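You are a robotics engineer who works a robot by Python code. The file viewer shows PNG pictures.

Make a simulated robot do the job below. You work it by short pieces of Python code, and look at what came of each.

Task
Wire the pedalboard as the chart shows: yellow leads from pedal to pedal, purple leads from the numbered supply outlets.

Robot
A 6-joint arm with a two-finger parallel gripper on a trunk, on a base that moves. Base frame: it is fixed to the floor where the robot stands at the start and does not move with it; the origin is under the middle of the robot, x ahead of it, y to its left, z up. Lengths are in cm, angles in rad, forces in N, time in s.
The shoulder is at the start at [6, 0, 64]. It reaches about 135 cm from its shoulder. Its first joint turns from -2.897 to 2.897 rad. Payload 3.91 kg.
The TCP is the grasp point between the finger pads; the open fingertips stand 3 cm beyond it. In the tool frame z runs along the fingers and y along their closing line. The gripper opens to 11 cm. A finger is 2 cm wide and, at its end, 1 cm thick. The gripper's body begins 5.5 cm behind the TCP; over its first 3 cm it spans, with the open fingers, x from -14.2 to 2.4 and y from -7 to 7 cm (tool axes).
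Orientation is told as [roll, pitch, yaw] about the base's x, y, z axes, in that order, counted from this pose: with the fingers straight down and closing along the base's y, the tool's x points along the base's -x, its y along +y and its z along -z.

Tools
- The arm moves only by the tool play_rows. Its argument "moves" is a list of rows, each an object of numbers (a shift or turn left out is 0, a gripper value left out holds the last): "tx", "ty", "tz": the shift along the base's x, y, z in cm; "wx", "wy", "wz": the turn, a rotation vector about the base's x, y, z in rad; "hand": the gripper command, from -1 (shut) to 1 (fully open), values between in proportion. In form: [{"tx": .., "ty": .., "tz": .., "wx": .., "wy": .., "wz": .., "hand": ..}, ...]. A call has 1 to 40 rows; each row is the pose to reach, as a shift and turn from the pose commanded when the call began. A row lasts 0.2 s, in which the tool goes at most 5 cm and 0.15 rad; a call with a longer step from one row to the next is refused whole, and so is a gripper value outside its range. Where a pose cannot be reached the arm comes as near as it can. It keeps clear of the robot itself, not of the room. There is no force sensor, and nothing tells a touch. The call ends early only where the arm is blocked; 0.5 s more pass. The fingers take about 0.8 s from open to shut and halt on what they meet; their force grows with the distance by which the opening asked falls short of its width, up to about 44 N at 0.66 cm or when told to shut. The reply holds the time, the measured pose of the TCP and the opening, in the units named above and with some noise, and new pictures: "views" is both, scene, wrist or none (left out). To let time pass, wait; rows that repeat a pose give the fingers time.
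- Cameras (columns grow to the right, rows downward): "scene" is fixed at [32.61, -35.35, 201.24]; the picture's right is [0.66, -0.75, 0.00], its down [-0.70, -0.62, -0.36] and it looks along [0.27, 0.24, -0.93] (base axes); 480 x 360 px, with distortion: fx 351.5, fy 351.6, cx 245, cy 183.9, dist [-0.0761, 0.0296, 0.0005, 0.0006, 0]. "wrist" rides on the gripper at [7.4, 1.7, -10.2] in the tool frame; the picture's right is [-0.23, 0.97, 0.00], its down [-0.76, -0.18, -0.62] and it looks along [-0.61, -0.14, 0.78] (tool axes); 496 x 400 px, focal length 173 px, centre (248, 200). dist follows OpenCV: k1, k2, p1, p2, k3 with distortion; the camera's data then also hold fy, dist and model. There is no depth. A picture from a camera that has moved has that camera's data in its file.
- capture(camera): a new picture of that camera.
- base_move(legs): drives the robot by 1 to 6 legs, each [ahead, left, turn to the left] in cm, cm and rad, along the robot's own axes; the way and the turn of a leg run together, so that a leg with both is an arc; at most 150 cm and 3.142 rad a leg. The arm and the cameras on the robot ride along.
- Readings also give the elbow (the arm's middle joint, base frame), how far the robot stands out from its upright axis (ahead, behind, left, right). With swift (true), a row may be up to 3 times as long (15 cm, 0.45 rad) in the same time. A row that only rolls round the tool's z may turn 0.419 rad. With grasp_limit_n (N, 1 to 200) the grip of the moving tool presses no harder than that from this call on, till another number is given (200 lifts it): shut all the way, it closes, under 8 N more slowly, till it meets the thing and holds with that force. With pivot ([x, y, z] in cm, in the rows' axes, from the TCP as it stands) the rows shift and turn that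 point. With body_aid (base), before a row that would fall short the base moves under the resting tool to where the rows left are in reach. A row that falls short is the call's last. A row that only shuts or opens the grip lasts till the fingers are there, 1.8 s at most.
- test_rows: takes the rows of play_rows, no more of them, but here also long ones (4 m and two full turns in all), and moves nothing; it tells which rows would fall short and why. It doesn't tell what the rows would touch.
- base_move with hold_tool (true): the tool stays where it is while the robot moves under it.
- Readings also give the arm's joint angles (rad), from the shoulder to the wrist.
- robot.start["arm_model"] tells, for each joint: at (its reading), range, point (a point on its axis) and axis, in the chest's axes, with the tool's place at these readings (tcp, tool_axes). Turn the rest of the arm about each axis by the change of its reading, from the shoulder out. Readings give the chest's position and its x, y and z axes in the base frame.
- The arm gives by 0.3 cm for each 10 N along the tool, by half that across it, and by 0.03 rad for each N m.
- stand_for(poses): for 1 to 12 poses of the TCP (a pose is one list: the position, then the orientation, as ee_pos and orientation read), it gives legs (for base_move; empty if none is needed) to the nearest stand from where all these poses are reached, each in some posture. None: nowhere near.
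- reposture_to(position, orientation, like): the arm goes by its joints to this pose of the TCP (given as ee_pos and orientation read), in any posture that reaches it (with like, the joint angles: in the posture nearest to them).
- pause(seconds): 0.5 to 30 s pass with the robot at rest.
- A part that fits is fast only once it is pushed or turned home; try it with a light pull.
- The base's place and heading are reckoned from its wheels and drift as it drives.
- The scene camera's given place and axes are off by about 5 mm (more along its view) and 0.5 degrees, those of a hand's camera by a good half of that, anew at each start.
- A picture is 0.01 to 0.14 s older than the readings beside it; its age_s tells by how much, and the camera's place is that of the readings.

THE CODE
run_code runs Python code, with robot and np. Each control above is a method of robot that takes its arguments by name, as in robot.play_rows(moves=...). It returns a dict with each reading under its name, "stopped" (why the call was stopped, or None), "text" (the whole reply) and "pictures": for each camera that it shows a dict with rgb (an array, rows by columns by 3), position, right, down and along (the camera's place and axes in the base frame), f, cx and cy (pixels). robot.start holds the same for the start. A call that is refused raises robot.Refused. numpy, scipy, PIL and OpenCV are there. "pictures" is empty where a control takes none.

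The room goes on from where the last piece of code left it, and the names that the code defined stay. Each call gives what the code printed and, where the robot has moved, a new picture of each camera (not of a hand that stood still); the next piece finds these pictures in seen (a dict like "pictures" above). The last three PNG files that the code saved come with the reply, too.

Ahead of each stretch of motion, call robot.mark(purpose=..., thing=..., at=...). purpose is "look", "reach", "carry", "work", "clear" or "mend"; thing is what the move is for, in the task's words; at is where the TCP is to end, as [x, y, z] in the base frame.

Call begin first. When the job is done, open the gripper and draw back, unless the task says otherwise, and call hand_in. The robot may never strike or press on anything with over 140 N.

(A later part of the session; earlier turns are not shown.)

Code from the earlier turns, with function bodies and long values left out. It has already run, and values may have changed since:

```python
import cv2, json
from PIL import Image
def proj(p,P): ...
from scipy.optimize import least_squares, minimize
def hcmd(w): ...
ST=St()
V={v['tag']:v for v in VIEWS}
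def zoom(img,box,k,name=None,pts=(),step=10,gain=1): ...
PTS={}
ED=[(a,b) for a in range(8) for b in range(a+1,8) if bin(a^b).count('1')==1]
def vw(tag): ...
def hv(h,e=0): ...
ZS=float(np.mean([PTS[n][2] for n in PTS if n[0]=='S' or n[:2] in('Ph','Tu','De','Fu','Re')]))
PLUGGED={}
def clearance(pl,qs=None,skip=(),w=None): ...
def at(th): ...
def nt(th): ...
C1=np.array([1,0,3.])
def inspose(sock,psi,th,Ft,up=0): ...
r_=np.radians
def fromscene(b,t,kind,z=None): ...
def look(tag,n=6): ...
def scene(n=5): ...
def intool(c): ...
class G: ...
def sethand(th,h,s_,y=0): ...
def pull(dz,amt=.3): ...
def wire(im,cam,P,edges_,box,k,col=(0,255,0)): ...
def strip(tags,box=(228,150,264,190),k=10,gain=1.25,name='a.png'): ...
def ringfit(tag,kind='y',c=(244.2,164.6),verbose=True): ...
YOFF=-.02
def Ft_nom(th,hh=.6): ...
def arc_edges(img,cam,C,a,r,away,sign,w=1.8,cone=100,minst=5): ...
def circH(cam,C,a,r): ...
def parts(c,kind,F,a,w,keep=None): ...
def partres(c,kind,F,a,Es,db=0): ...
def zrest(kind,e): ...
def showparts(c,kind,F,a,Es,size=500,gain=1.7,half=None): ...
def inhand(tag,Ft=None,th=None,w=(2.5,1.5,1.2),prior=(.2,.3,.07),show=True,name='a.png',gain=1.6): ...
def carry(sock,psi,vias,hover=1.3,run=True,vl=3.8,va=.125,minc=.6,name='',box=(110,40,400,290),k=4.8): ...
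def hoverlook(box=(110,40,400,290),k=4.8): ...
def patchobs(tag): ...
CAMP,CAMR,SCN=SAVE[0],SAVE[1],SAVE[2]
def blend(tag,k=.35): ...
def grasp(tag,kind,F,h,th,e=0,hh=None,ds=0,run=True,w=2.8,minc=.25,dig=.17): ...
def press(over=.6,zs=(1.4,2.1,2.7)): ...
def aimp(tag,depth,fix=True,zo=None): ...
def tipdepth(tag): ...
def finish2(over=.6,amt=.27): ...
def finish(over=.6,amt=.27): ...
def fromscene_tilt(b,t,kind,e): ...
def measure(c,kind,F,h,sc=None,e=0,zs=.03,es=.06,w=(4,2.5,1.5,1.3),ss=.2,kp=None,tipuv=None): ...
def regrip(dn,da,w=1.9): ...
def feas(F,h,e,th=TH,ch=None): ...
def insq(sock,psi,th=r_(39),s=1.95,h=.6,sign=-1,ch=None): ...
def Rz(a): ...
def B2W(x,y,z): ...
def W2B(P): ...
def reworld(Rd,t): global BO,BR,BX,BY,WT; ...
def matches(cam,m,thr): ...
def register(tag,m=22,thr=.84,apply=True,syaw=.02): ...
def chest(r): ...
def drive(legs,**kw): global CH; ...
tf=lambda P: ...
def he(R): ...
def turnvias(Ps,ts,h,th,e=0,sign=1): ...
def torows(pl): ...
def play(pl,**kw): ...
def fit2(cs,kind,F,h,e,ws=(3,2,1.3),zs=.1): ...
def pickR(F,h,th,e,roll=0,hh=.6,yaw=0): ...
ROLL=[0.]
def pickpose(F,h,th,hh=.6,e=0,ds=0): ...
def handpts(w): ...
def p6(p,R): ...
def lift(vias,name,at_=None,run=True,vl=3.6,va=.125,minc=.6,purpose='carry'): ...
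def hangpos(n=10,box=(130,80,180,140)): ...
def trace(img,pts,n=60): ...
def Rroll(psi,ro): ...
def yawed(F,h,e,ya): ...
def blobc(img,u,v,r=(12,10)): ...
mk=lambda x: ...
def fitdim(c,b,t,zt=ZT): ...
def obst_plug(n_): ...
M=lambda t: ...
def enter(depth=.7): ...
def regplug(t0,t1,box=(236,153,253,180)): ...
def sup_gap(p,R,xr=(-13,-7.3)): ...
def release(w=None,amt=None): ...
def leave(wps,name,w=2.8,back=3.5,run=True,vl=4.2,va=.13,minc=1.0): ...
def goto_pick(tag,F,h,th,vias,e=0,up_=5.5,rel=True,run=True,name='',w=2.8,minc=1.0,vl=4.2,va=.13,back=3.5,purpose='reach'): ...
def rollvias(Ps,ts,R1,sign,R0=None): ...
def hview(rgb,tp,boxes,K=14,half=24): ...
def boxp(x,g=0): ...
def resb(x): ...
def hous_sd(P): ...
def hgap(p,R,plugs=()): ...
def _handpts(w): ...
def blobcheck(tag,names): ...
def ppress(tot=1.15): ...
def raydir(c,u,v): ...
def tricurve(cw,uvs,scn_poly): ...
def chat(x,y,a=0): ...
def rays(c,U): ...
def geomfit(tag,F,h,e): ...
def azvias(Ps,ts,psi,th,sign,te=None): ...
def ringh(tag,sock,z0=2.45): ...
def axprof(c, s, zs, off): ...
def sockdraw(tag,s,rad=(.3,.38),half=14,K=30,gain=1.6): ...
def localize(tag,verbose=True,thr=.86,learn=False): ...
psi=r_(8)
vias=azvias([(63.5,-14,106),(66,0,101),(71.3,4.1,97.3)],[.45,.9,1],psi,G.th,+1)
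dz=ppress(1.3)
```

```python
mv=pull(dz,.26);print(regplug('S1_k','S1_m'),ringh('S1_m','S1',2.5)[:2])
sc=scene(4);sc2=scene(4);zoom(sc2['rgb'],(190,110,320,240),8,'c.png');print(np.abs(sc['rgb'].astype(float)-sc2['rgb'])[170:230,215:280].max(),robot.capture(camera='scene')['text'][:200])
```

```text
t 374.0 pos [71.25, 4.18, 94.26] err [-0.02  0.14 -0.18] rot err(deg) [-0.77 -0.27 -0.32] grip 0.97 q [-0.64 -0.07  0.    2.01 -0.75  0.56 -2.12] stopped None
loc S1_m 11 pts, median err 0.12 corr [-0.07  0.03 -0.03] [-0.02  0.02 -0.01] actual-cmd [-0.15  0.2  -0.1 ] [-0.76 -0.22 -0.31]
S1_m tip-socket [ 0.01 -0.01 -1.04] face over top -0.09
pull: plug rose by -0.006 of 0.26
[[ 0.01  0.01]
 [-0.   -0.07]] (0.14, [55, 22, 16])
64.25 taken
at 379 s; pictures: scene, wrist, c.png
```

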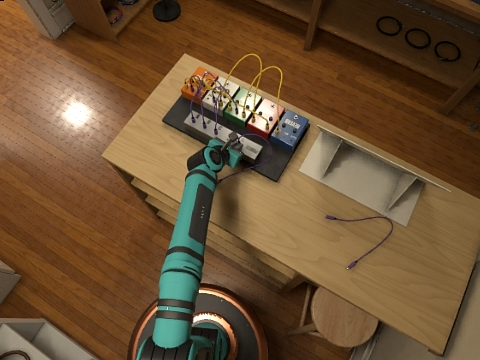

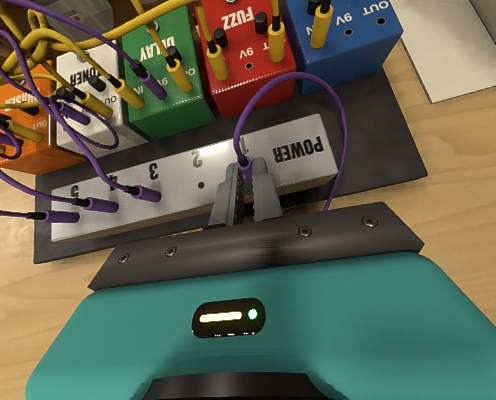

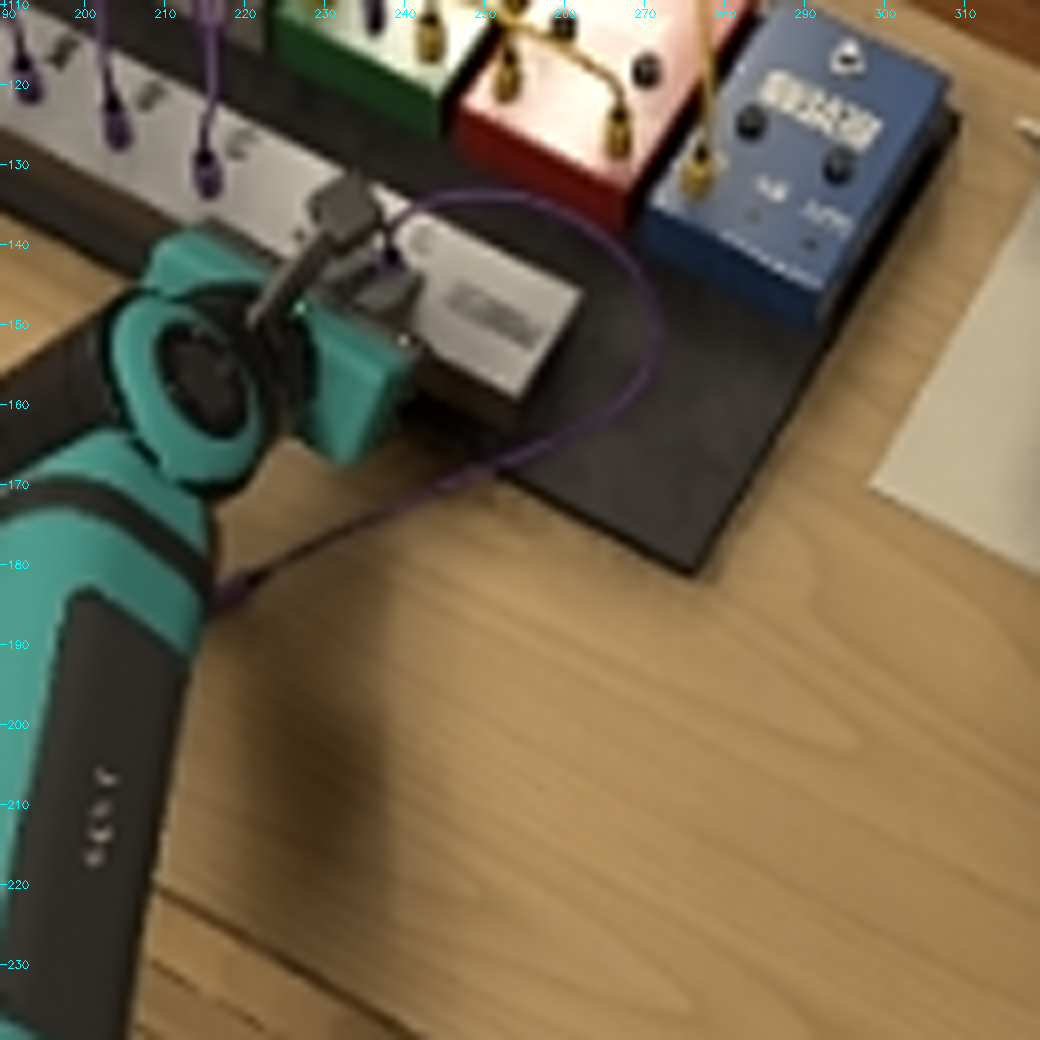

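```python
PLUGGED['S1']='p'
import time
ims=[]
for i in range(3):
    sc=scene(3);ims.append(cv2.resize(np.clip(sc['rgb'][125:205,200:290]*1.5,0,255).astype(np.uint8),None,fx=5.5,fy=5.5,interpolation=cv2.INTER_CUBIC));time.sleep(1.0)
Image.fromarray(np.hstack(ims)).save('a.png')
```

```text
at 385 s; pictures: a.png
```

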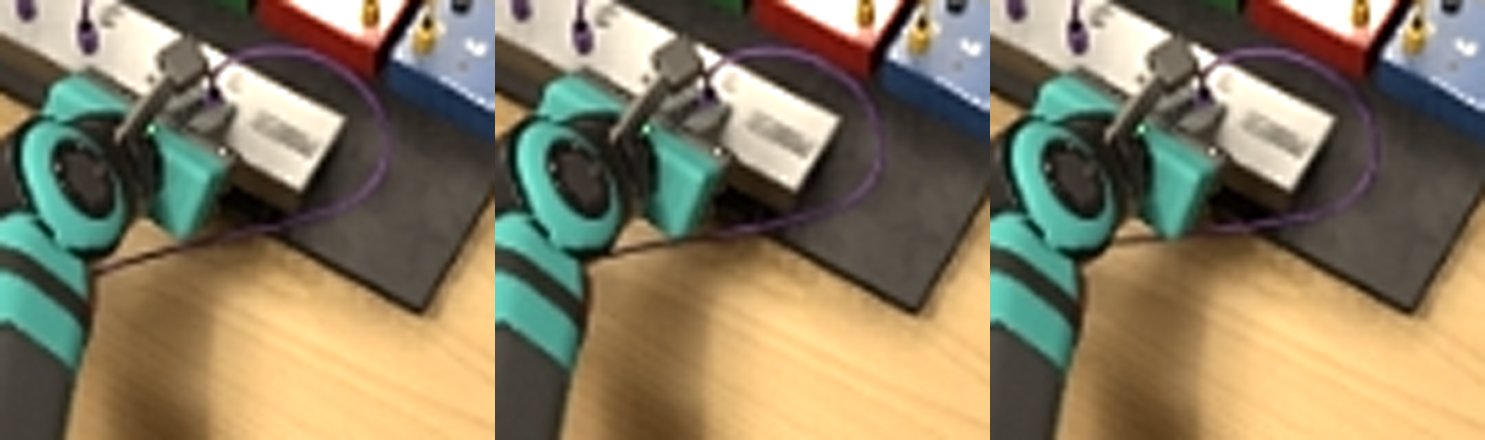

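```python
G.rw=1.9;G.amt=.22
Fp=B2W(-21,1.0,85.56);hp=r_(115);thp=r_(37);ep=r_(-13)
vias=turnvias([(64,2.5,103),(60.5,3,103.5)],[.12,.6],hp,thp,ep,-1)
c=goto_pick('p4c_h',Fp,hp,thp,vias,e=ep,w=3.6,name='other plug of the purple lead, for FUZZ 9V',back=3.5,va=.14,up_=7.5)
if c:
    sc=scene(2);zoom(sc['rgb'],(170,110,300,220),8,'c.png');zoom(c['rgb'],(0,0,496,300),2.6,'b.png',step=20)
```

```text
19 rows; ik 0.01 [0.] q [-0.42  0.06  0.    1.81  0.72  1.35 -1.77] [-0.43  0.09  0.    1.91  0.75  1.25 -1.86] max [0.73 1.56 2.21] min q6 0.54 dq 0.19 
 [(4.0, 'palm', 'plugS1', 14), (4.72, 'tip', 'supply', 14), (4.8, 'finger', 'supply', 14), (5.8, 'finger', 'plugS1', 14)] 
 at grasp [(-0.09, 'palm', 'supply', 0), (0.03, 'palm', 'plugS1', 0), (0.38, 'tip', 'table', 0), (2.22, 'finger', 'table', 0), (2.34, 'finger', 'board', 0)]
t 392.7 pos [64.08, 7.99, 95.81] err [0.25 0.13 0.14] rot err(deg) [-0.45  0.66  0.77] grip 3.59 q [-0.43  0.06  0.    1.8   0.71  1.37 -1.76] stopped None
at 393 s; pictures: scene, wrist, c.png, b.png
```

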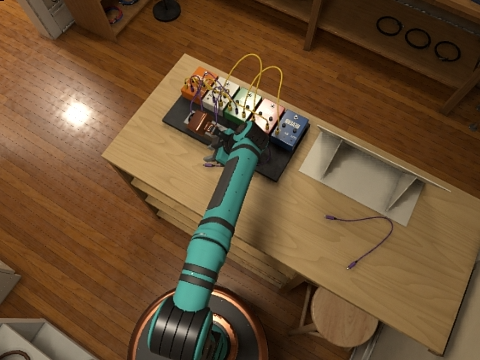

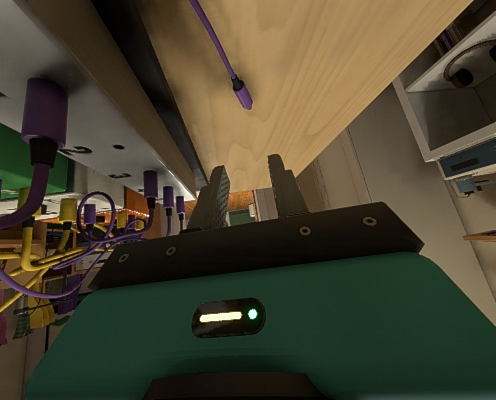

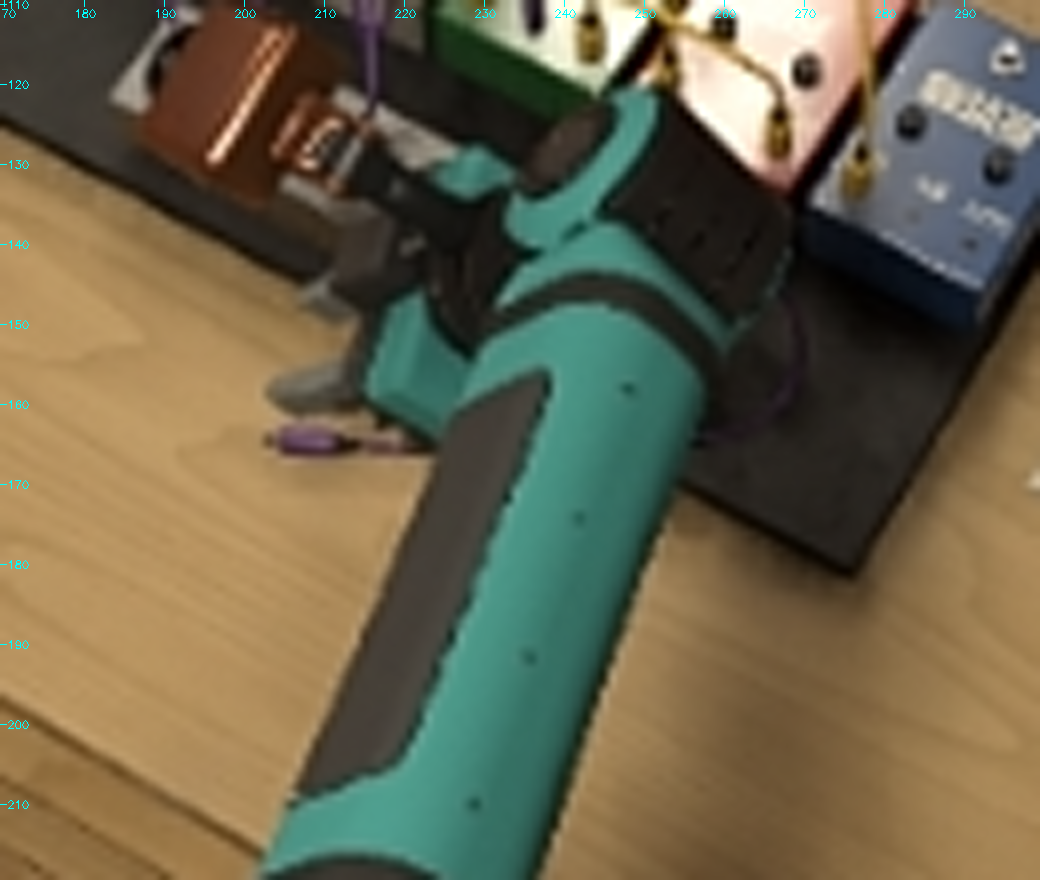

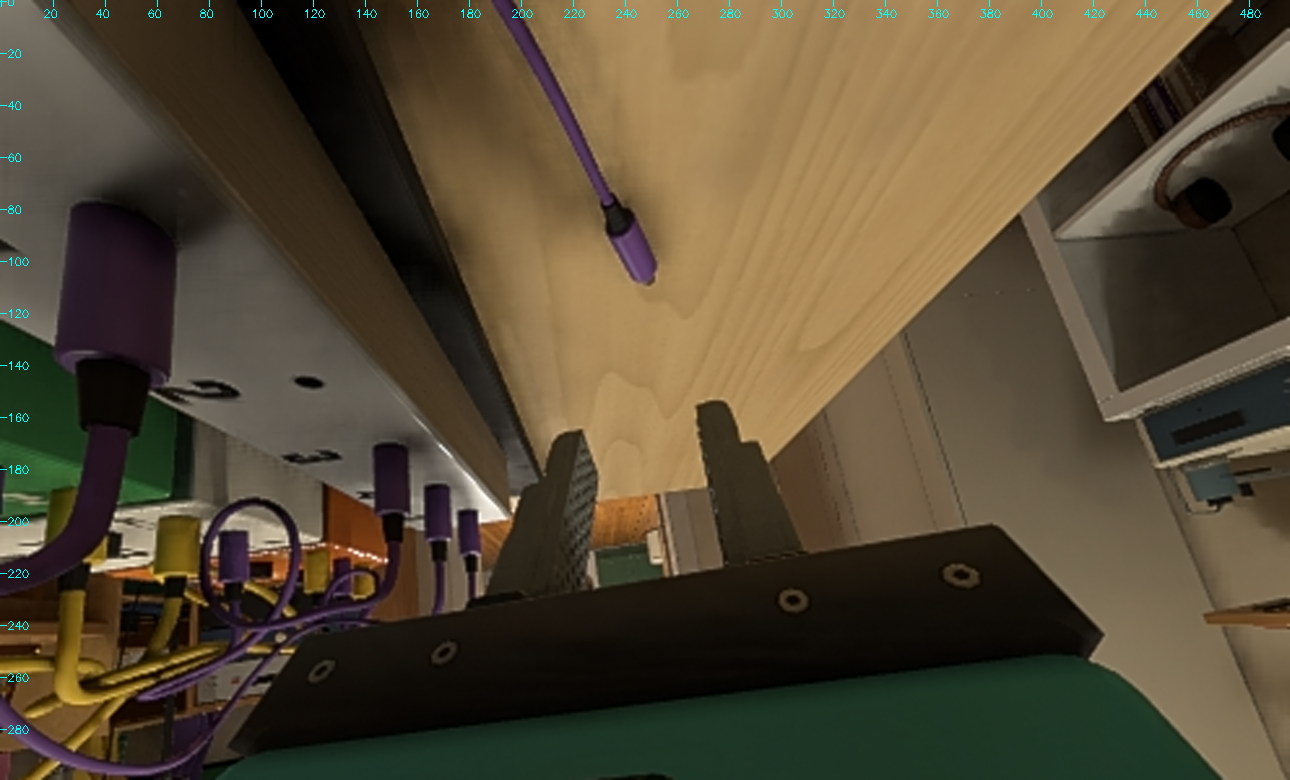

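```python
c=look('p4c_h');sc=scene(4)
F0,h0=fromscene((213.8,165),(202.5,164.4),'p')
F2,h2,e2=fit2([c,sc],'p',F0,h0,r_(-3),ws=(5,3,2,1.3),zs=.1)
F1,h1,e1=measure(c,'p',F2,h2,sc=sc,e=e2,ss=.3,es=.06,w=(1.8,1.5,1.3));print(W2B(F1))
A=tricurve(c,[(231,72),(220,48),(208,25),(194,2)],[(213,165),(222,165.3),(240,165.5),(257,164.5)])
for th in(37,40):
  for ya in(0,-10,-20,-30):
    for ro in(0,-10,10):
        ROLL[0]=r_(ro);Fy,hy=yawed(F1,h1,e1,r_(ya));pg,Rg=pickpose(Fy,hy,r_(th),.7,e1);cl=clearance([(pg,Rg,hcmd(2.6))])
        print(th,ya,ro,[(x[0],x[1],x[2]) for x in cl[:4]])
ROLL[0]=0
```

```text
len 4.13 of 4.47 F [61.61 10.66 85.6 ] heading 127.7
F [61.65 10.83 85.63] board [-21.52   0.9   85.63] heading 124.8 elev -4.5 over rest 0.08 [74, 20]
fit F [61.6  10.92 85.56] heading 125.1 elev -3.4 over rest 0.01 along shift 0.1 [78, 14, 0] []
[-21.55   1.    85.56]
(231, 72) board [-19.9  -2.4] h -5.9 miss 0.0
(220, 48) board [-19.   -5.2] h -4.7 miss 0.0
(208, 25) board [-18.4  -6.8] h -4.1 miss 0.0
(194, 2) board [-17.8  -7.8] h -4.2 miss 0.0
37 0 0 [(-1.71, 'palm', 'supply'), (-0.03, 'tip', 'table'), (0.45, 'palm', 'plugS1'), (1.15, 'camera', 'supply')]
37 0 -10 [(-0.55, 'palm', 'supply'), (-0.42, 'tip', 'table'), (-0.01, 'palm', 'plugS1'), (1.01, 'finger', 'table')]
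37 0 10 [(-2.21, 'palm', 'supply'), (-0.42, 'tip', 'table'), (0.4, 'camera', 'supply'), (0.54, 'wrist', 'plugS1')]
37 -10 0 [(-0.87, 'palm', 'supply'), (-0.03, 'tip', 'table'), (0.44, 'palm', 'plugS1'), (1.53, 'finger', 'table')]
37 -10 -10 [(-0.42, 'tip', 'table'), (-0.16, 'palm', 'supply'), (1.01, 'finger', 'table'), (1.27, 'palm', 'plugS1')]
37 -10 10 [(-1.37, 'palm', 'supply'), (-0.42, 'tip', 'table'), (0.86, 'palm', 'plugS1'), (1.01, 'finger', 'table')]
37 -20 0 [(-0.03, 'tip', 'table'), (0.11, 'palm', 'supply'), (1.53, 'finger', 'table'), (1.93, 'palm', 'plugS1')]
37 -20 -10 [(-0.42, 'tip', 'table'), (0.97, 'palm', 'supply'), (1.01, 'finger', 'table'), (1.79, 'camera', 'table')]
37 -20 10 [(-0.68, 'palm', 'supply'), (-0.42, 'tip', 'table'), (0.55, 'palm', 'plugS1'), (1.01, 'finger', 'table')]
37 -30 0 [(-0.03, 'tip', 'table'), (1.53, 'finger', 'table'), (1.61, 'palm', 'supply'), (2.14, 'camera', 'table')]
37 -30 -10 [(-0.42, 'tip', 'table'), (1.01, 'finger', 'table'), (1.79, 'camera', 'table'), (2.31, 'palm', 'supply')]
37 -30 10 [(-0.42, 'tip', 'table'), (0.64, 'palm', 'supply'), (1.01, 'finger', 'table'), (1.53, 'palm', 'plugS1')]
40 0 0 [(-1.31, 'palm', 'supply'), (-0.03, 'tip', 'table'), (0.66, 'palm', 'plugS1'), (1.46, 'camera', 'supply')]
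40 0 -10 [(-0.42, 'tip', 'table'), (-0.16, 'palm', 'supply'), (0.35, 'palm', 'plugS1'), (1.11, 'finger', 'table')]
40 0 10 [(-2.17, 'palm', 'supply'), (-0.42, 'tip', 'table'), (0.54, 'wrist', 'plugS1'), (0.94, 'camera', 'supply')]
40 -10 0 [(-0.8, 'palm', 'supply'), (-0.03, 'tip', 'table'), (0.25, 'palm', 'plugS1'), (1.62, 'finger', 'table')]
40 -10 -10 [(-0.42, 'tip', 'table'), (-0.03, 'palm', 'supply'), (1.11, 'finger', 'table'), (1.28, 'palm', 'plugS1')]
40 -10 10 [(-1.37, 'palm', 'supply'), (-0.42, 'tip', 'table'), (0.29, 'palm', 'plugS1'), (1.11, 'finger', 'table')]
40 -20 0 [(-0.03, 'tip', 'table'), (0.28, 'palm', 'supply'), (1.62, 'finger', 'table'), (1.99, 'palm', 'plugS1')]
40 -20 -10 [(-0.42, 'tip', 'table'), (1.06, 'palm', 'supply'), (1.11, 'finger', 'table'), (2.41, 'palm', 'plugS1')]
40 -20 10 [(-0.74, 'palm', 'supply'), (-0.42, 'tip', 'table'), (0.96, 'palm', 'plugS1'), (1.11, 'finger', 'table')]
40 -30 0 [(-0.03, 'tip', 'table'), (1.58, 'palm', 'supply'), (1.62, 'finger', 'table'), (2.93, 'camera', 'table')]
40 -30 -10 [(-0.42, 'tip', 'table'), (1.11, 'finger', 'table'), (2.35, 'palm', 'supply'), (2.57, 'camera', 'table')]
40 -30 10 [(-0.42, 'tip', 'table'), (0.85, 'palm', 'supply'), (1.11, 'finger', 'table'), (1.31, 'palm', 'plugS1')]
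at 393 s; pictures: a.png
```

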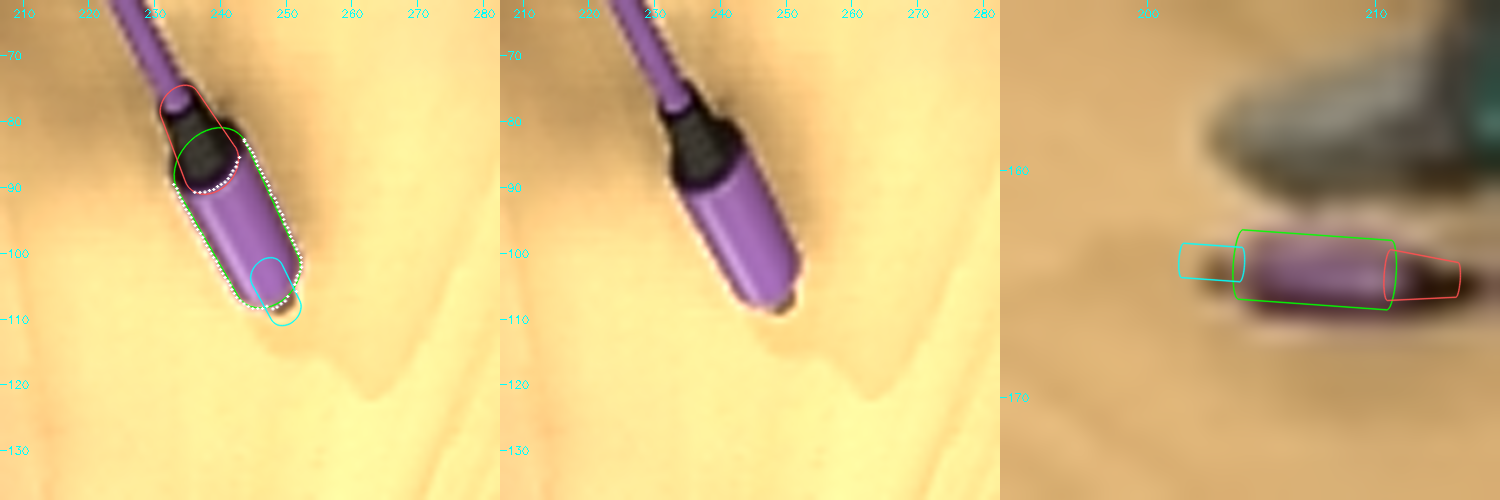

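```python
ct=intool(vw('S1_m'))
def rayt(u,v): return (u-ct['cx'])/ct['f']*np.array(ct['right'])+(v-ct['cy'])/ct['f']*np.array(ct['down'])+np.array(ct['along'])
for nm,L,Rr in(('plate front',(117,243.5),(382,202)),('plate side',(88,287),(424,245)),('screws outer',(123,258),(369.5,221.5)),('screws inner',(170.5,251),(304.5,231)),('green front',(97,293),(413,252)),('green wide',(26,388),(496,333))):
    a,b=rayt(*L),rayt(*Rr);p0=np.array(ct['position'])
    s=least_squares(lambda t:(p0+t[0]*a)-(p0+t[1]*b)*[1,-1,1],[5,5]);print(nm,(p0+s.x[0]*a).round(2),(p0+s.x[1]*b).round(2),s.fun.round(2))
sc=scene(6);p,R=V['p4c_h']['tp']
def drawbox(rgb,tp,B,box,K):
    p,R=tp;x0,y0,x1,y1=box;im=cv2.resize(np.clip(rgb[y0:y1,x0:x1]*1.4,0,255).astype(np.uint8),None,fx=K,fy=K,interpolation=cv2.INTER_CUBIC)
    for a,b in ED:
        U=(proj(SCN,[p+R@B[a],p+R@B[b]])-[x0,y0]+.5)*K;cv2.line(im,tuple(U[0].astype(int)),tuple(U[1].astype(int)),(255,255,0),1)
    return im
B=np.array([[x,y,z] for x in(-2.4,2.4) for y in(-5.6,5.6) for z in(-5.8,-10)])
Image.fromarray(np.hstack([drawbox(sc2['rgb'],V['S1_m']['tp'],B,(198,120,254,176),12),drawbox(sc['rgb'],(p,R),B,(198,118,254,174),12)])).save('a.png')
```

```text
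plate front [ 2.31 -5.38 -5.43] [ 2.26  5.39 -5.49] [0.05 0.   0.06]
plate side [ 2.18 -5.47 -7.25] [ 2.17  5.47 -7.27] [0.02 0.   0.03]
screws outer [ 2.3  -4.56 -6.26] [ 2.28  4.56 -6.28] [0.01 0.   0.02]
screws inner [ 2.29 -2.5  -6.27] [ 2.28  2.5  -6.27] [0.   0.   0.01]
green front [ 1.9  -5.25 -7.36] [ 1.93  5.25 -7.3 ] [-0.03  0.   -0.05]
green wide [ 2.31 -4.99 -9.75] [ 2.45  5.06 -9.3 ] [-0.14  0.07 -0.46]
at 393 s; pictures: a.png
```

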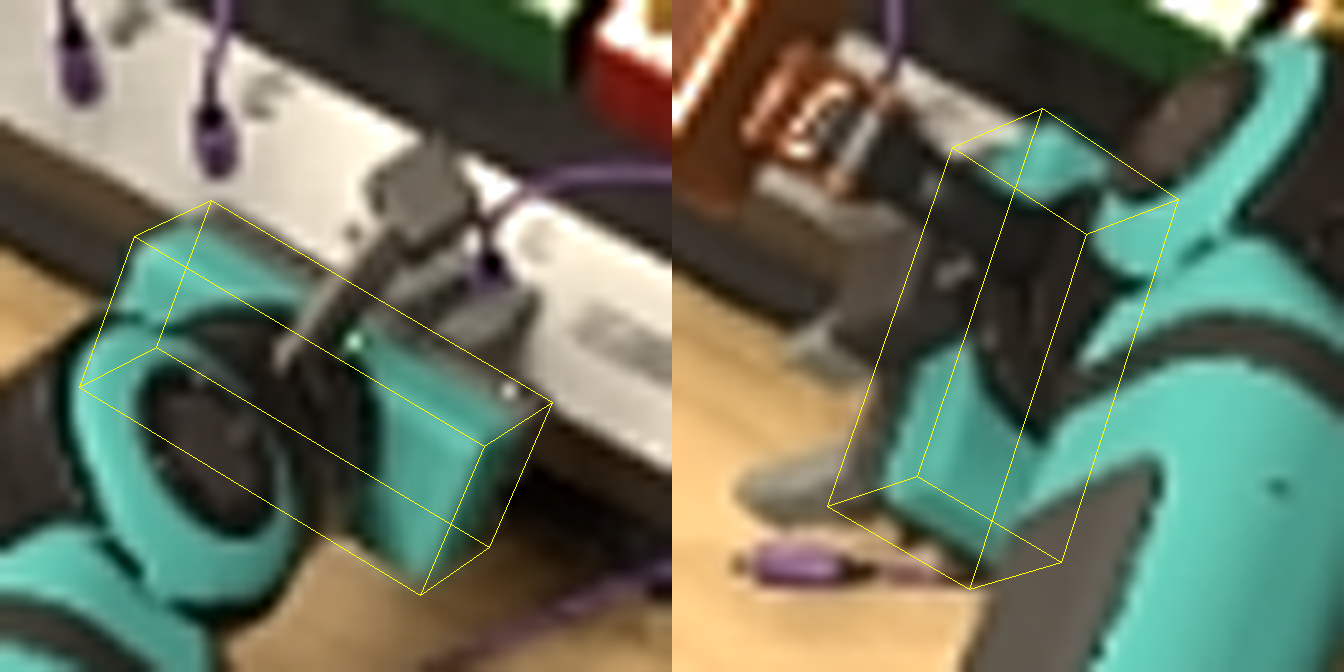

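```python
PB=np.array([[x,y,z] for x in(-2.4,2.4) for y in(-5.55,5.55) for z in(-5.45,-10.8)])
PALM=np.array([[*(PB[a]+(PB[b]-PB[a])*t),0] for a,b in ED for t in np.linspace(0,1,12)])
_hpw=handpts
def handpts(w):
    P,N=_hpw(w);k=N!='palm';return np.vstack([P[k],PALM]),np.r_[N[k],['palm']*len(PALM)]
e1=r_(-3.8)
for th in(37,39):
  for ya in(-8,-12,-16):
    for d in(0,.6):
        Fy,hy=yawed(F1,h1,e1,r_(ya));Fy=Fy+hv(hy+np.pi/2)*d;pg,Rg=pickpose(Fy,hy,r_(th),.75,e1);cl=clearance([(pg,Rg,hcmd(2.6+2*d))])
        print(th,ya,d,[(x[0],x[1],x[2]) for x in cl[:5]])
```

```text
37 -8 0 [(-0.1, 'palm', 'supply'), (-0.07, 'tip', 'table'), (1.33, 'palm', 'plugS1'), (1.5, 'finger', 'table'), (2.2, 'camera', 'table')]
37 -8 0.6 [(-0.07, 'tip', 'table'), (0.37, 'palm', 'supply'), (1.5, 'finger', 'table'), (1.92, 'palm', 'plugS1'), (2.2, 'camera', 'table')]
37 -12 0 [(-0.07, 'tip', 'table'), (0.35, 'palm', 'supply'), (1.5, 'finger', 'table'), (2.0, 'palm', 'plugS1'), (2.2, 'camera', 'table')]
37 -12 0.6 [(-0.07, 'tip', 'table'), (0.91, 'palm', 'supply'), (1.5, 'finger', 'table'), (2.2, 'camera', 'table'), (2.59, 'palm', 'plugS1')]
37 -16 0 [(-0.07, 'tip', 'table'), (0.93, 'palm', 'supply'), (1.5, 'finger', 'table'), (2.2, 'camera', 'table'), (2.67, 'palm', 'plugS1')]
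37 -16 0.6 [(-0.07, 'tip', 'table'), (1.5, 'finger', 'table'), (1.51, 'palm', 'supply'), (2.2, 'camera', 'table'), (2.86, 'finger', 'board')]
39 -8 0 [(-0.07, 'tip', 'table'), (-0.02, 'palm', 'supply'), (1.3, 'palm', 'plugS1'), (1.57, 'finger', 'table'), (2.65, 'finger', 'board')]
39 -8 0.6 [(-0.07, 'tip', 'table'), (0.53, 'palm', 'supply'), (1.57, 'finger', 'table'), (1.9, 'palm', 'plugS1'), (2.65, 'finger', 'board')]
39 -12 0 [(-0.07, 'tip', 'table'), (0.47, 'palm', 'supply'), (1.57, 'finger', 'table'), (1.95, 'palm', 'plugS1'), (2.73, 'camera', 'table')]
39 -12 0.6 [(-0.07, 'tip', 'table'), (1.03, 'palm', 'supply'), (1.57, 'finger', 'table'), (2.54, 'palm', 'plugS1'), (2.73, 'camera', 'table')]
39 -16 0 [(-0.07, 'tip', 'table'), (1.02, 'palm', 'supply'), (1.57, 'finger', 'table'), (2.58, 'palm', 'plugS1'), (2.73, 'camera', 'table')]
39 -16 0.6 [(-0.07, 'tip', 'table'), (1.57, 'finger', 'table'), (1.59, 'palm', 'supply'), (2.73, 'camera', 'table'), (2.9, 'finger', 'board')]
at 393 s; pictures: none, as the robot has not moved
```

```python
Fy,hy=yawed(F1,h1,e1,r_(-12));Fy=Fy+hv(hy+np.pi/2)*.6
c=grasp('p4c_h','p',Fy,hy,r_(37.5),e1,w=3.8,dig=.2,minc=.6,ds=.18)
if c:
    F_,t_,_=geomfit('p4c_hc',Fy,hy,e1);zoom(np.clip(c['rgb']*1.5,0,255),(100,40,360,240),5,'b.png',step=20)
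```

```text
h 0.85 offset [0.24 0.23 0.18] [(-0.15, 'tip', 'table', 4), (0.88, 'palm', 'supply', 4), (1.43, 'finger', 'table', 4), (2.25, 'camera', 'table', 4), (2.35, 'palm', 'plugS1', 1)]
t 394.5 pos [62.67, 7.49, 87.64] err [0.11 0.21 0.24] rot err(deg) [ 0.19 -0.    0.62] grip 1.06 q [-0.39  0.08  0.    1.97  0.91  1.27 -1.96] stopped None
actual-cmd [0.09 0.26 0.33]
p4c_hc in hand: theta 38.6 h 0.619 s 1.924 tip [-1.28 -0.02  4.86] [17, 2, 15]
geom: th 37.3 h 0.69 s 1.91 y -0.16
p4c_hc in hand: theta 38.8 h 0.611 s 1.94 tip [-1.29 -0.02  4.87] [15, 1, 16]
at 395 s; pictures: scene, wrist, a.png, b.png
```

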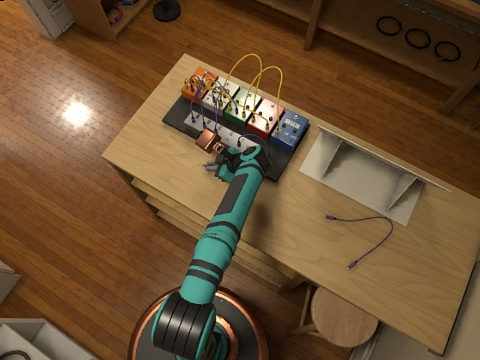

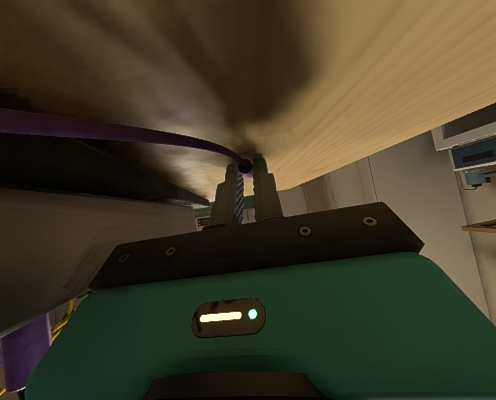

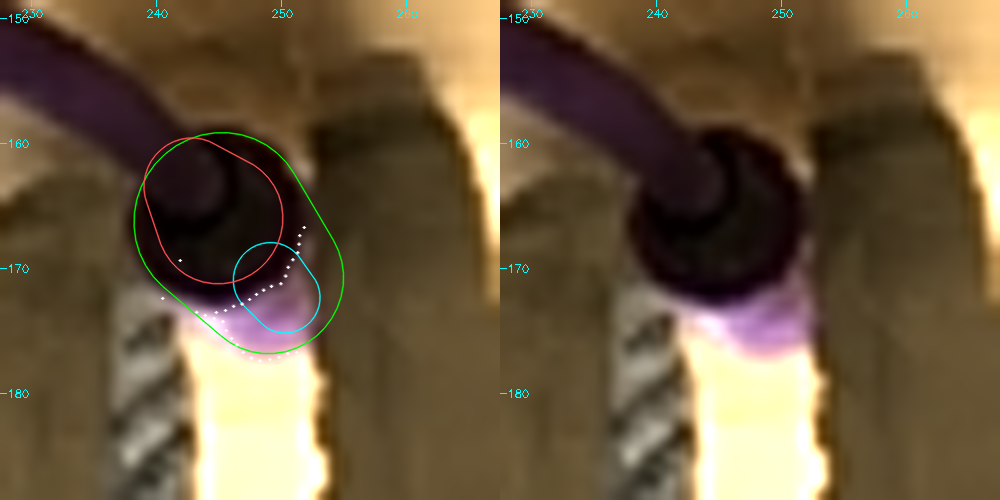

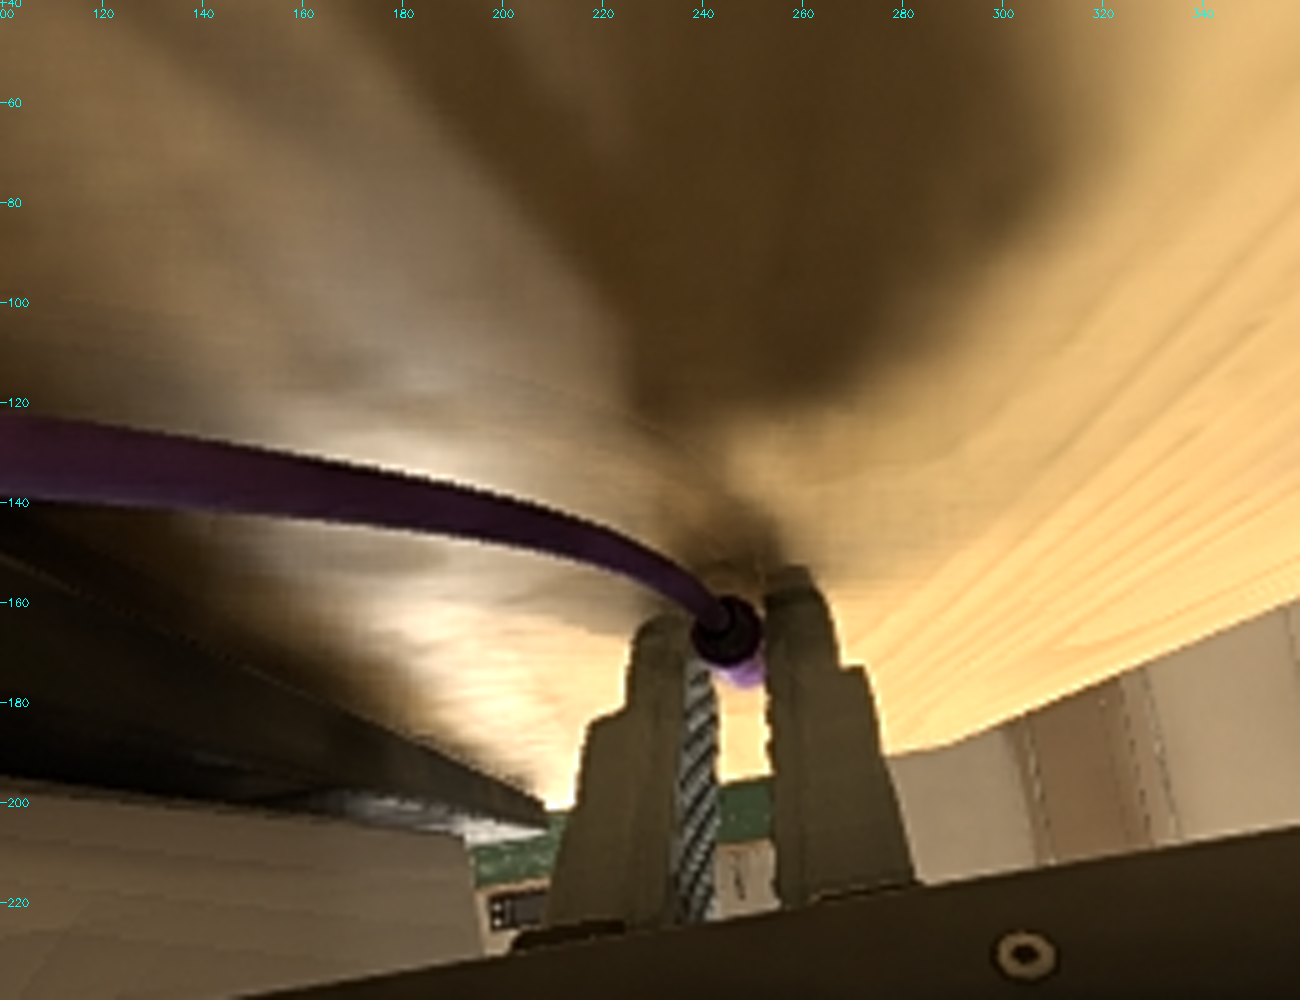

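```python
sethand(38.7,.61,1.95,YOFF)
psi=r_(10);OFFI=np.array([-.14,.2,0.05])
p0=ST.p+ST.R@G.Ft;print(W2B(p0),he(ST.R))
vias=azvias([p0+[-.5,-.1,4],B2W(-21.5,-.5,ZS+5),B2W(-17.5,-1.5,ZS+11.5),B2W(-11,-3.5,ZS+13.5),B2W(-5.8,-7,ZS+10)-OFFI,B2W(-3.6,-9.3,ZS+5.6)-OFFI,B2W(-2,-9.8,ZS+3.2)-OFFI],[0,.08,.45,.85,1,1,1],psi,G.th,+1,te=[0,.22,.58,.9,1,1,1])
carry('Fu9',psi,vias,hover=1.1,run=False,name='purple lead from outlet 1 into FUZZ 9V',va=.12,minc=.3,vl=2.8)
print(hgap(*inspose('Fu9',psi,G.th,G.Ft,0),('S1',)))
A=tricurve(vw('S1_i'),[(276,35),(274,20),(266,13),(245,14),(220,19),(190,30),(160,42)],[(266.5,123),(265.5,120),(262,117.5),(245,109),(232,102)])
```

```text
[-22.03   0.74  85.19] (np.float64(-66.91626936357143), np.float64(-48.7))
25 rows; ik 0.01 [0.] q [-0.5   0.11  0.    1.72 -0.32  0.69 -2.63] [-0.5   0.11  0.    1.75 -0.34  0.66 -2.61] max [0.9  1.59 2.63] dq 0.13 
 [(0.5, 'tip', 'plugFuO', 23), (0.95, 'tip', 'plugFuI', 23), (1.93, 'housing', 'plugS1', 23), (2.34, 'finger', 'plugFuO', 23)] plug (1.03, 'pedals') 
 seated [(0.23, 'tip', 'plugFuO', 0), (0.27, 'tip', 'plugFuI', 0), (0.68, 'finger', 'plugFuI', 0), (0.68, 'housing', 'supply', 0), (0.68, 'tip', 'pedals', 0)]
[0.52, [-13.3, -9.4, 91.3], 'S1', 2.0, 2.96, 3.72]
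(276, 35) board [ -0.4 -12.6] h 3.9 miss 0.0
(274, 20) board [ -0.6 -12.4] h 5.3 miss 0.0
(266, 13) board [ -0.6 -11.7] h 6.0 miss 0.0
(245, 14) board [ -0.7 -10.2] h 6.5 miss 0.0
(220, 19) board [-0.9 -8.3] h 6.9 miss 0.0
(190, 30) board [-0.9 -6. ] h 6.9 miss 0.0
(160, 42) board [-0.9 -3.4] h 6.8 miss 0.0
at 395 s; pictures: scene, wrist
```

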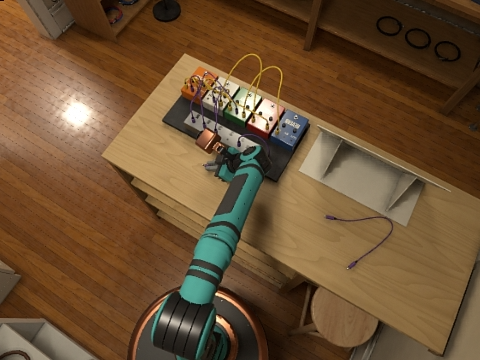

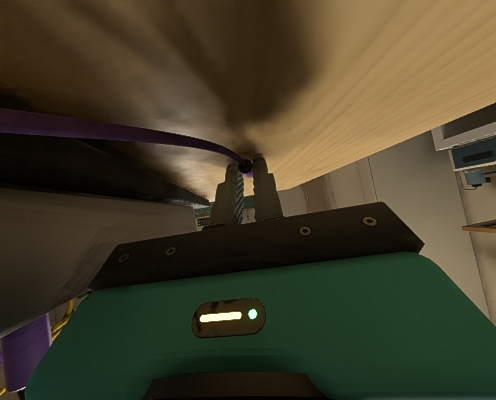

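```python
if carry('Fu9',psi,vias,hover=1.1,name='purple lead from outlet 1 into FUZZ 9V',va=.12,minc=.3,vl=2.8,box=(170,40,340,200),k=7):
    blobcheck('Fu9_i',['Re9']);Image.fromarray(sockdraw('Fu9_i','Fu9',K=20)).save('d.png')
```

```text
25 rows; ik 0.01 [0.] q [-0.5   0.11  0.    1.72 -0.32  0.69 -2.63] [-0.5   0.11  0.    1.75 -0.34  0.66 -2.61] max [0.9  1.59 2.63] dq 0.13 
 [(0.5, 'tip', 'plugFuO', 23), (0.95, 'tip', 'plugFuI', 23), (1.93, 'housing', 'plugS1', 23), (2.34, 'finger', 'plugFuO', 23)] plug (1.03, 'pedals') 
 seated [(0.23, 'tip', 'plugFuO', 0), (0.27, 'tip', 'plugFuI', 0), (0.68, 'finger', 'plugFuI', 0), (0.68, 'housing', 'supply', 0), (0.68, 'tip', 'pedals', 0)]
t 400.2 pos [83.01, 4.06, 96.95] err [ 0.1   0.27 -0.01] rot err(deg) [-0.87 -0.19 -0.2 ] grip 1.06 q [-0.51  0.11  0.    1.72 -0.35  0.7  -2.61] stopped None
loc Fu9_i 8 pts, median err 0.04 corr [-0.08 -0.09  0.04] [-0.06 -0.   -0.02] actual-cmd [-0.01  0.29  0.06] [-0.91 -0.22 -0.21]
Fu9_i in hand: theta 39.6 h 0.625 s 1.771 tip [-1.22 -0.02  4.7 ] [34, 22, 16]
Re9 [ 0.01 -0.34] [ 0.03 -0.  ];
at 400 s; pictures: scene, wrist, b.png, c.png, d.png
```

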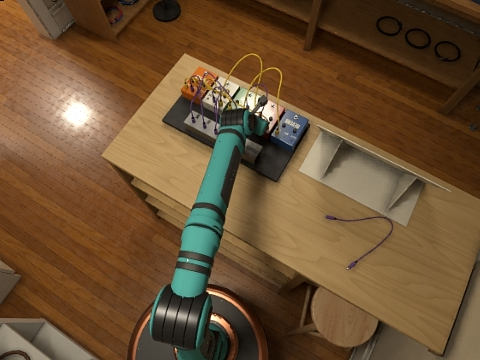

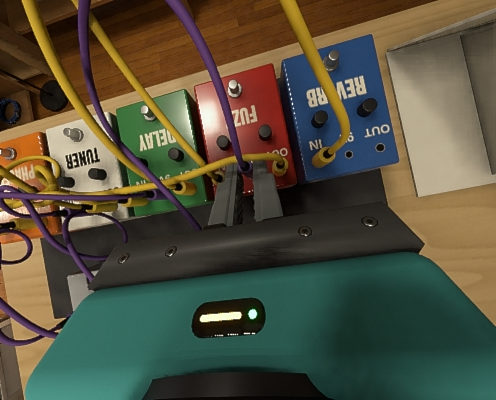

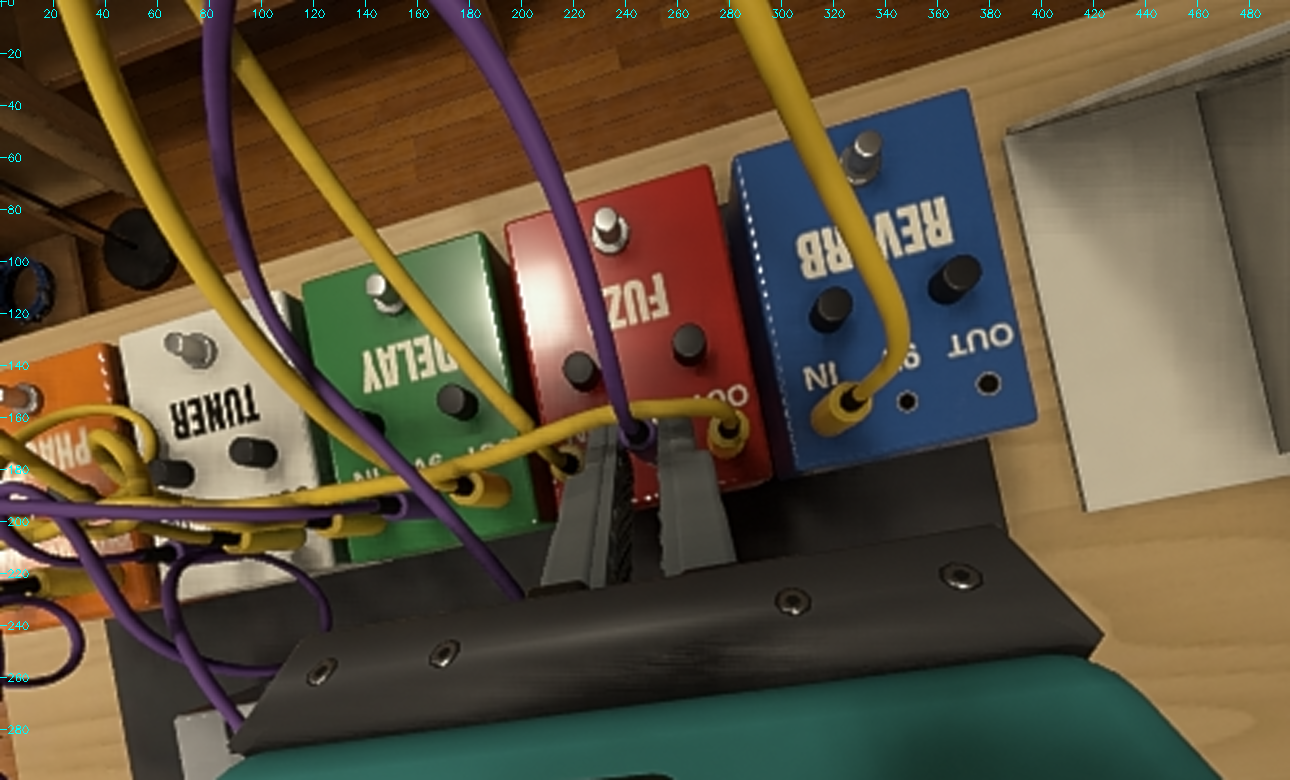

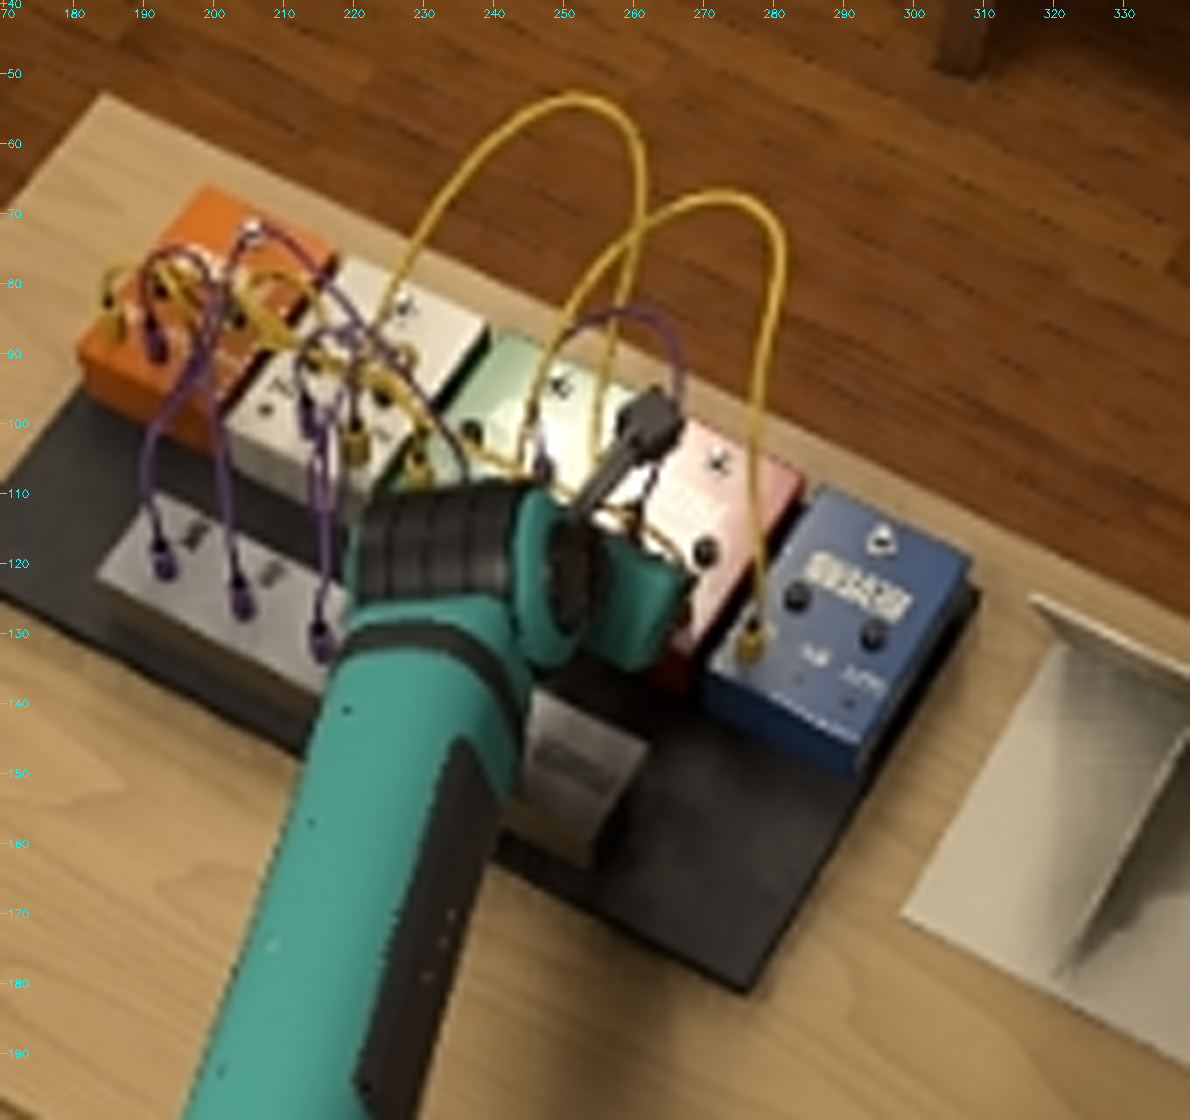

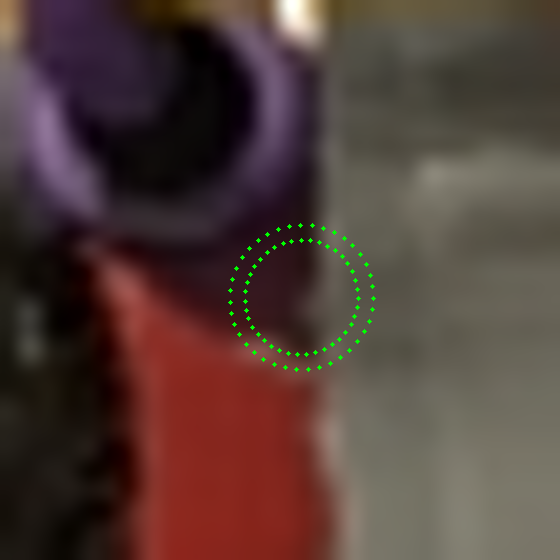

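```python
PTS['Fu9']=PTS['Fu9']+[.025,-.01,0];PTS['Re9']=PTS['Re9']+[.04,0,0]
t=r_(39.5);tip=C1+.605*nt(t)+(1.93+.95)*at(t);G.th=r_(39.0);G.Ft=tip-.95*at(G.th)+[0,YOFF,0]
dz=enter(.5);print(regplug('Fu9_i','Fu9_j'),hgap(*V['Fu9_j']['tp'],('S1',)))
```

```text
tip-socket at hover [0.09 0.01 1.14]
t 401.7 pos [82.93, 4.0, 95.49] err [0.12 0.3  0.24] rot err(deg) [-0.62 -0.59 -0.22] grip 1.06 q [-0.5   0.1   0.    1.75 -0.35  0.65 -2.6 ] stopped None
loc Fu9_j 7 pts, median err 0.06 corr [-0.09 -0.08  0.02] [-0.03  0.01  0.04] actual-cmd [-0.05  0.25  0.31] [-0.6  -0.6  -0.17]
Fu9_j tip-socket [-0.01 -0.01 -0.3 ] face over top 0.65
held back by 0.19
[[-0.11 -0.75]
 [-0.    0.03]] [0.91, [-13.3, -9.4, 91.3], 'S1', 2.0, 2.75, 3.52]
at 402 s; pictures: scene, wrist
```

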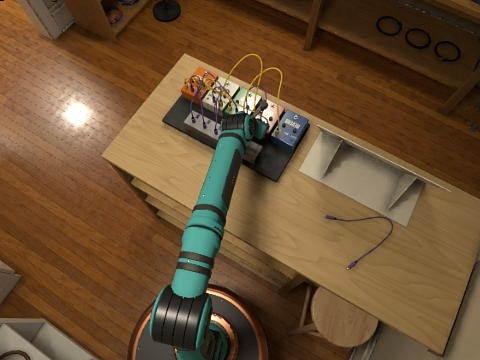

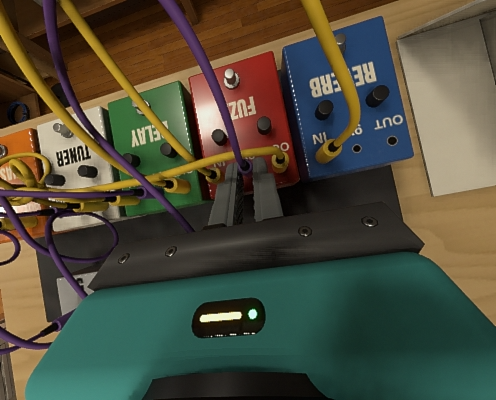

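```python
dz=ppress(1.1);print(hgap(*V['Fu9_k']['tp']))
F_,t_,ims=inhand('Fu9_k',prior=(.15,.3,.03),w=(1.8,1.5,1.3),gain=1.4)
```

```text
t 402.7 pos [82.8, 3.97, 94.83] err [-0.01  0.27  0.68] rot err(deg) [-0.59 -0.82 -0.28] grip 1.06 q [-0.5   0.1   0.    1.76 -0.36  0.64 -2.58] stopped None
loc Fu9_k 8 pts, median err 0.06 corr [-0.06 -0.02  0.01] [-0.01 -0.01  0.09] actual-cmd [-0.07  0.26  0.71] [-0.54 -0.92 -0.2 ]
Fu9_k tip-socket [-0.   -0.   -0.98] face over top -0.03
went down 0.68 deflection 0.59 [[-0.1, -0.02], [0.34, -0.38]]
[0.24, [-13.3, -9.4, 91.3]]
Fu9_k in hand: theta 40.3 h 0.646 s 1.741 tip [-1.23 -0.02  4.63] [45, 22, 16]
at 403 s; pictures: scene, wrist, a.png
```

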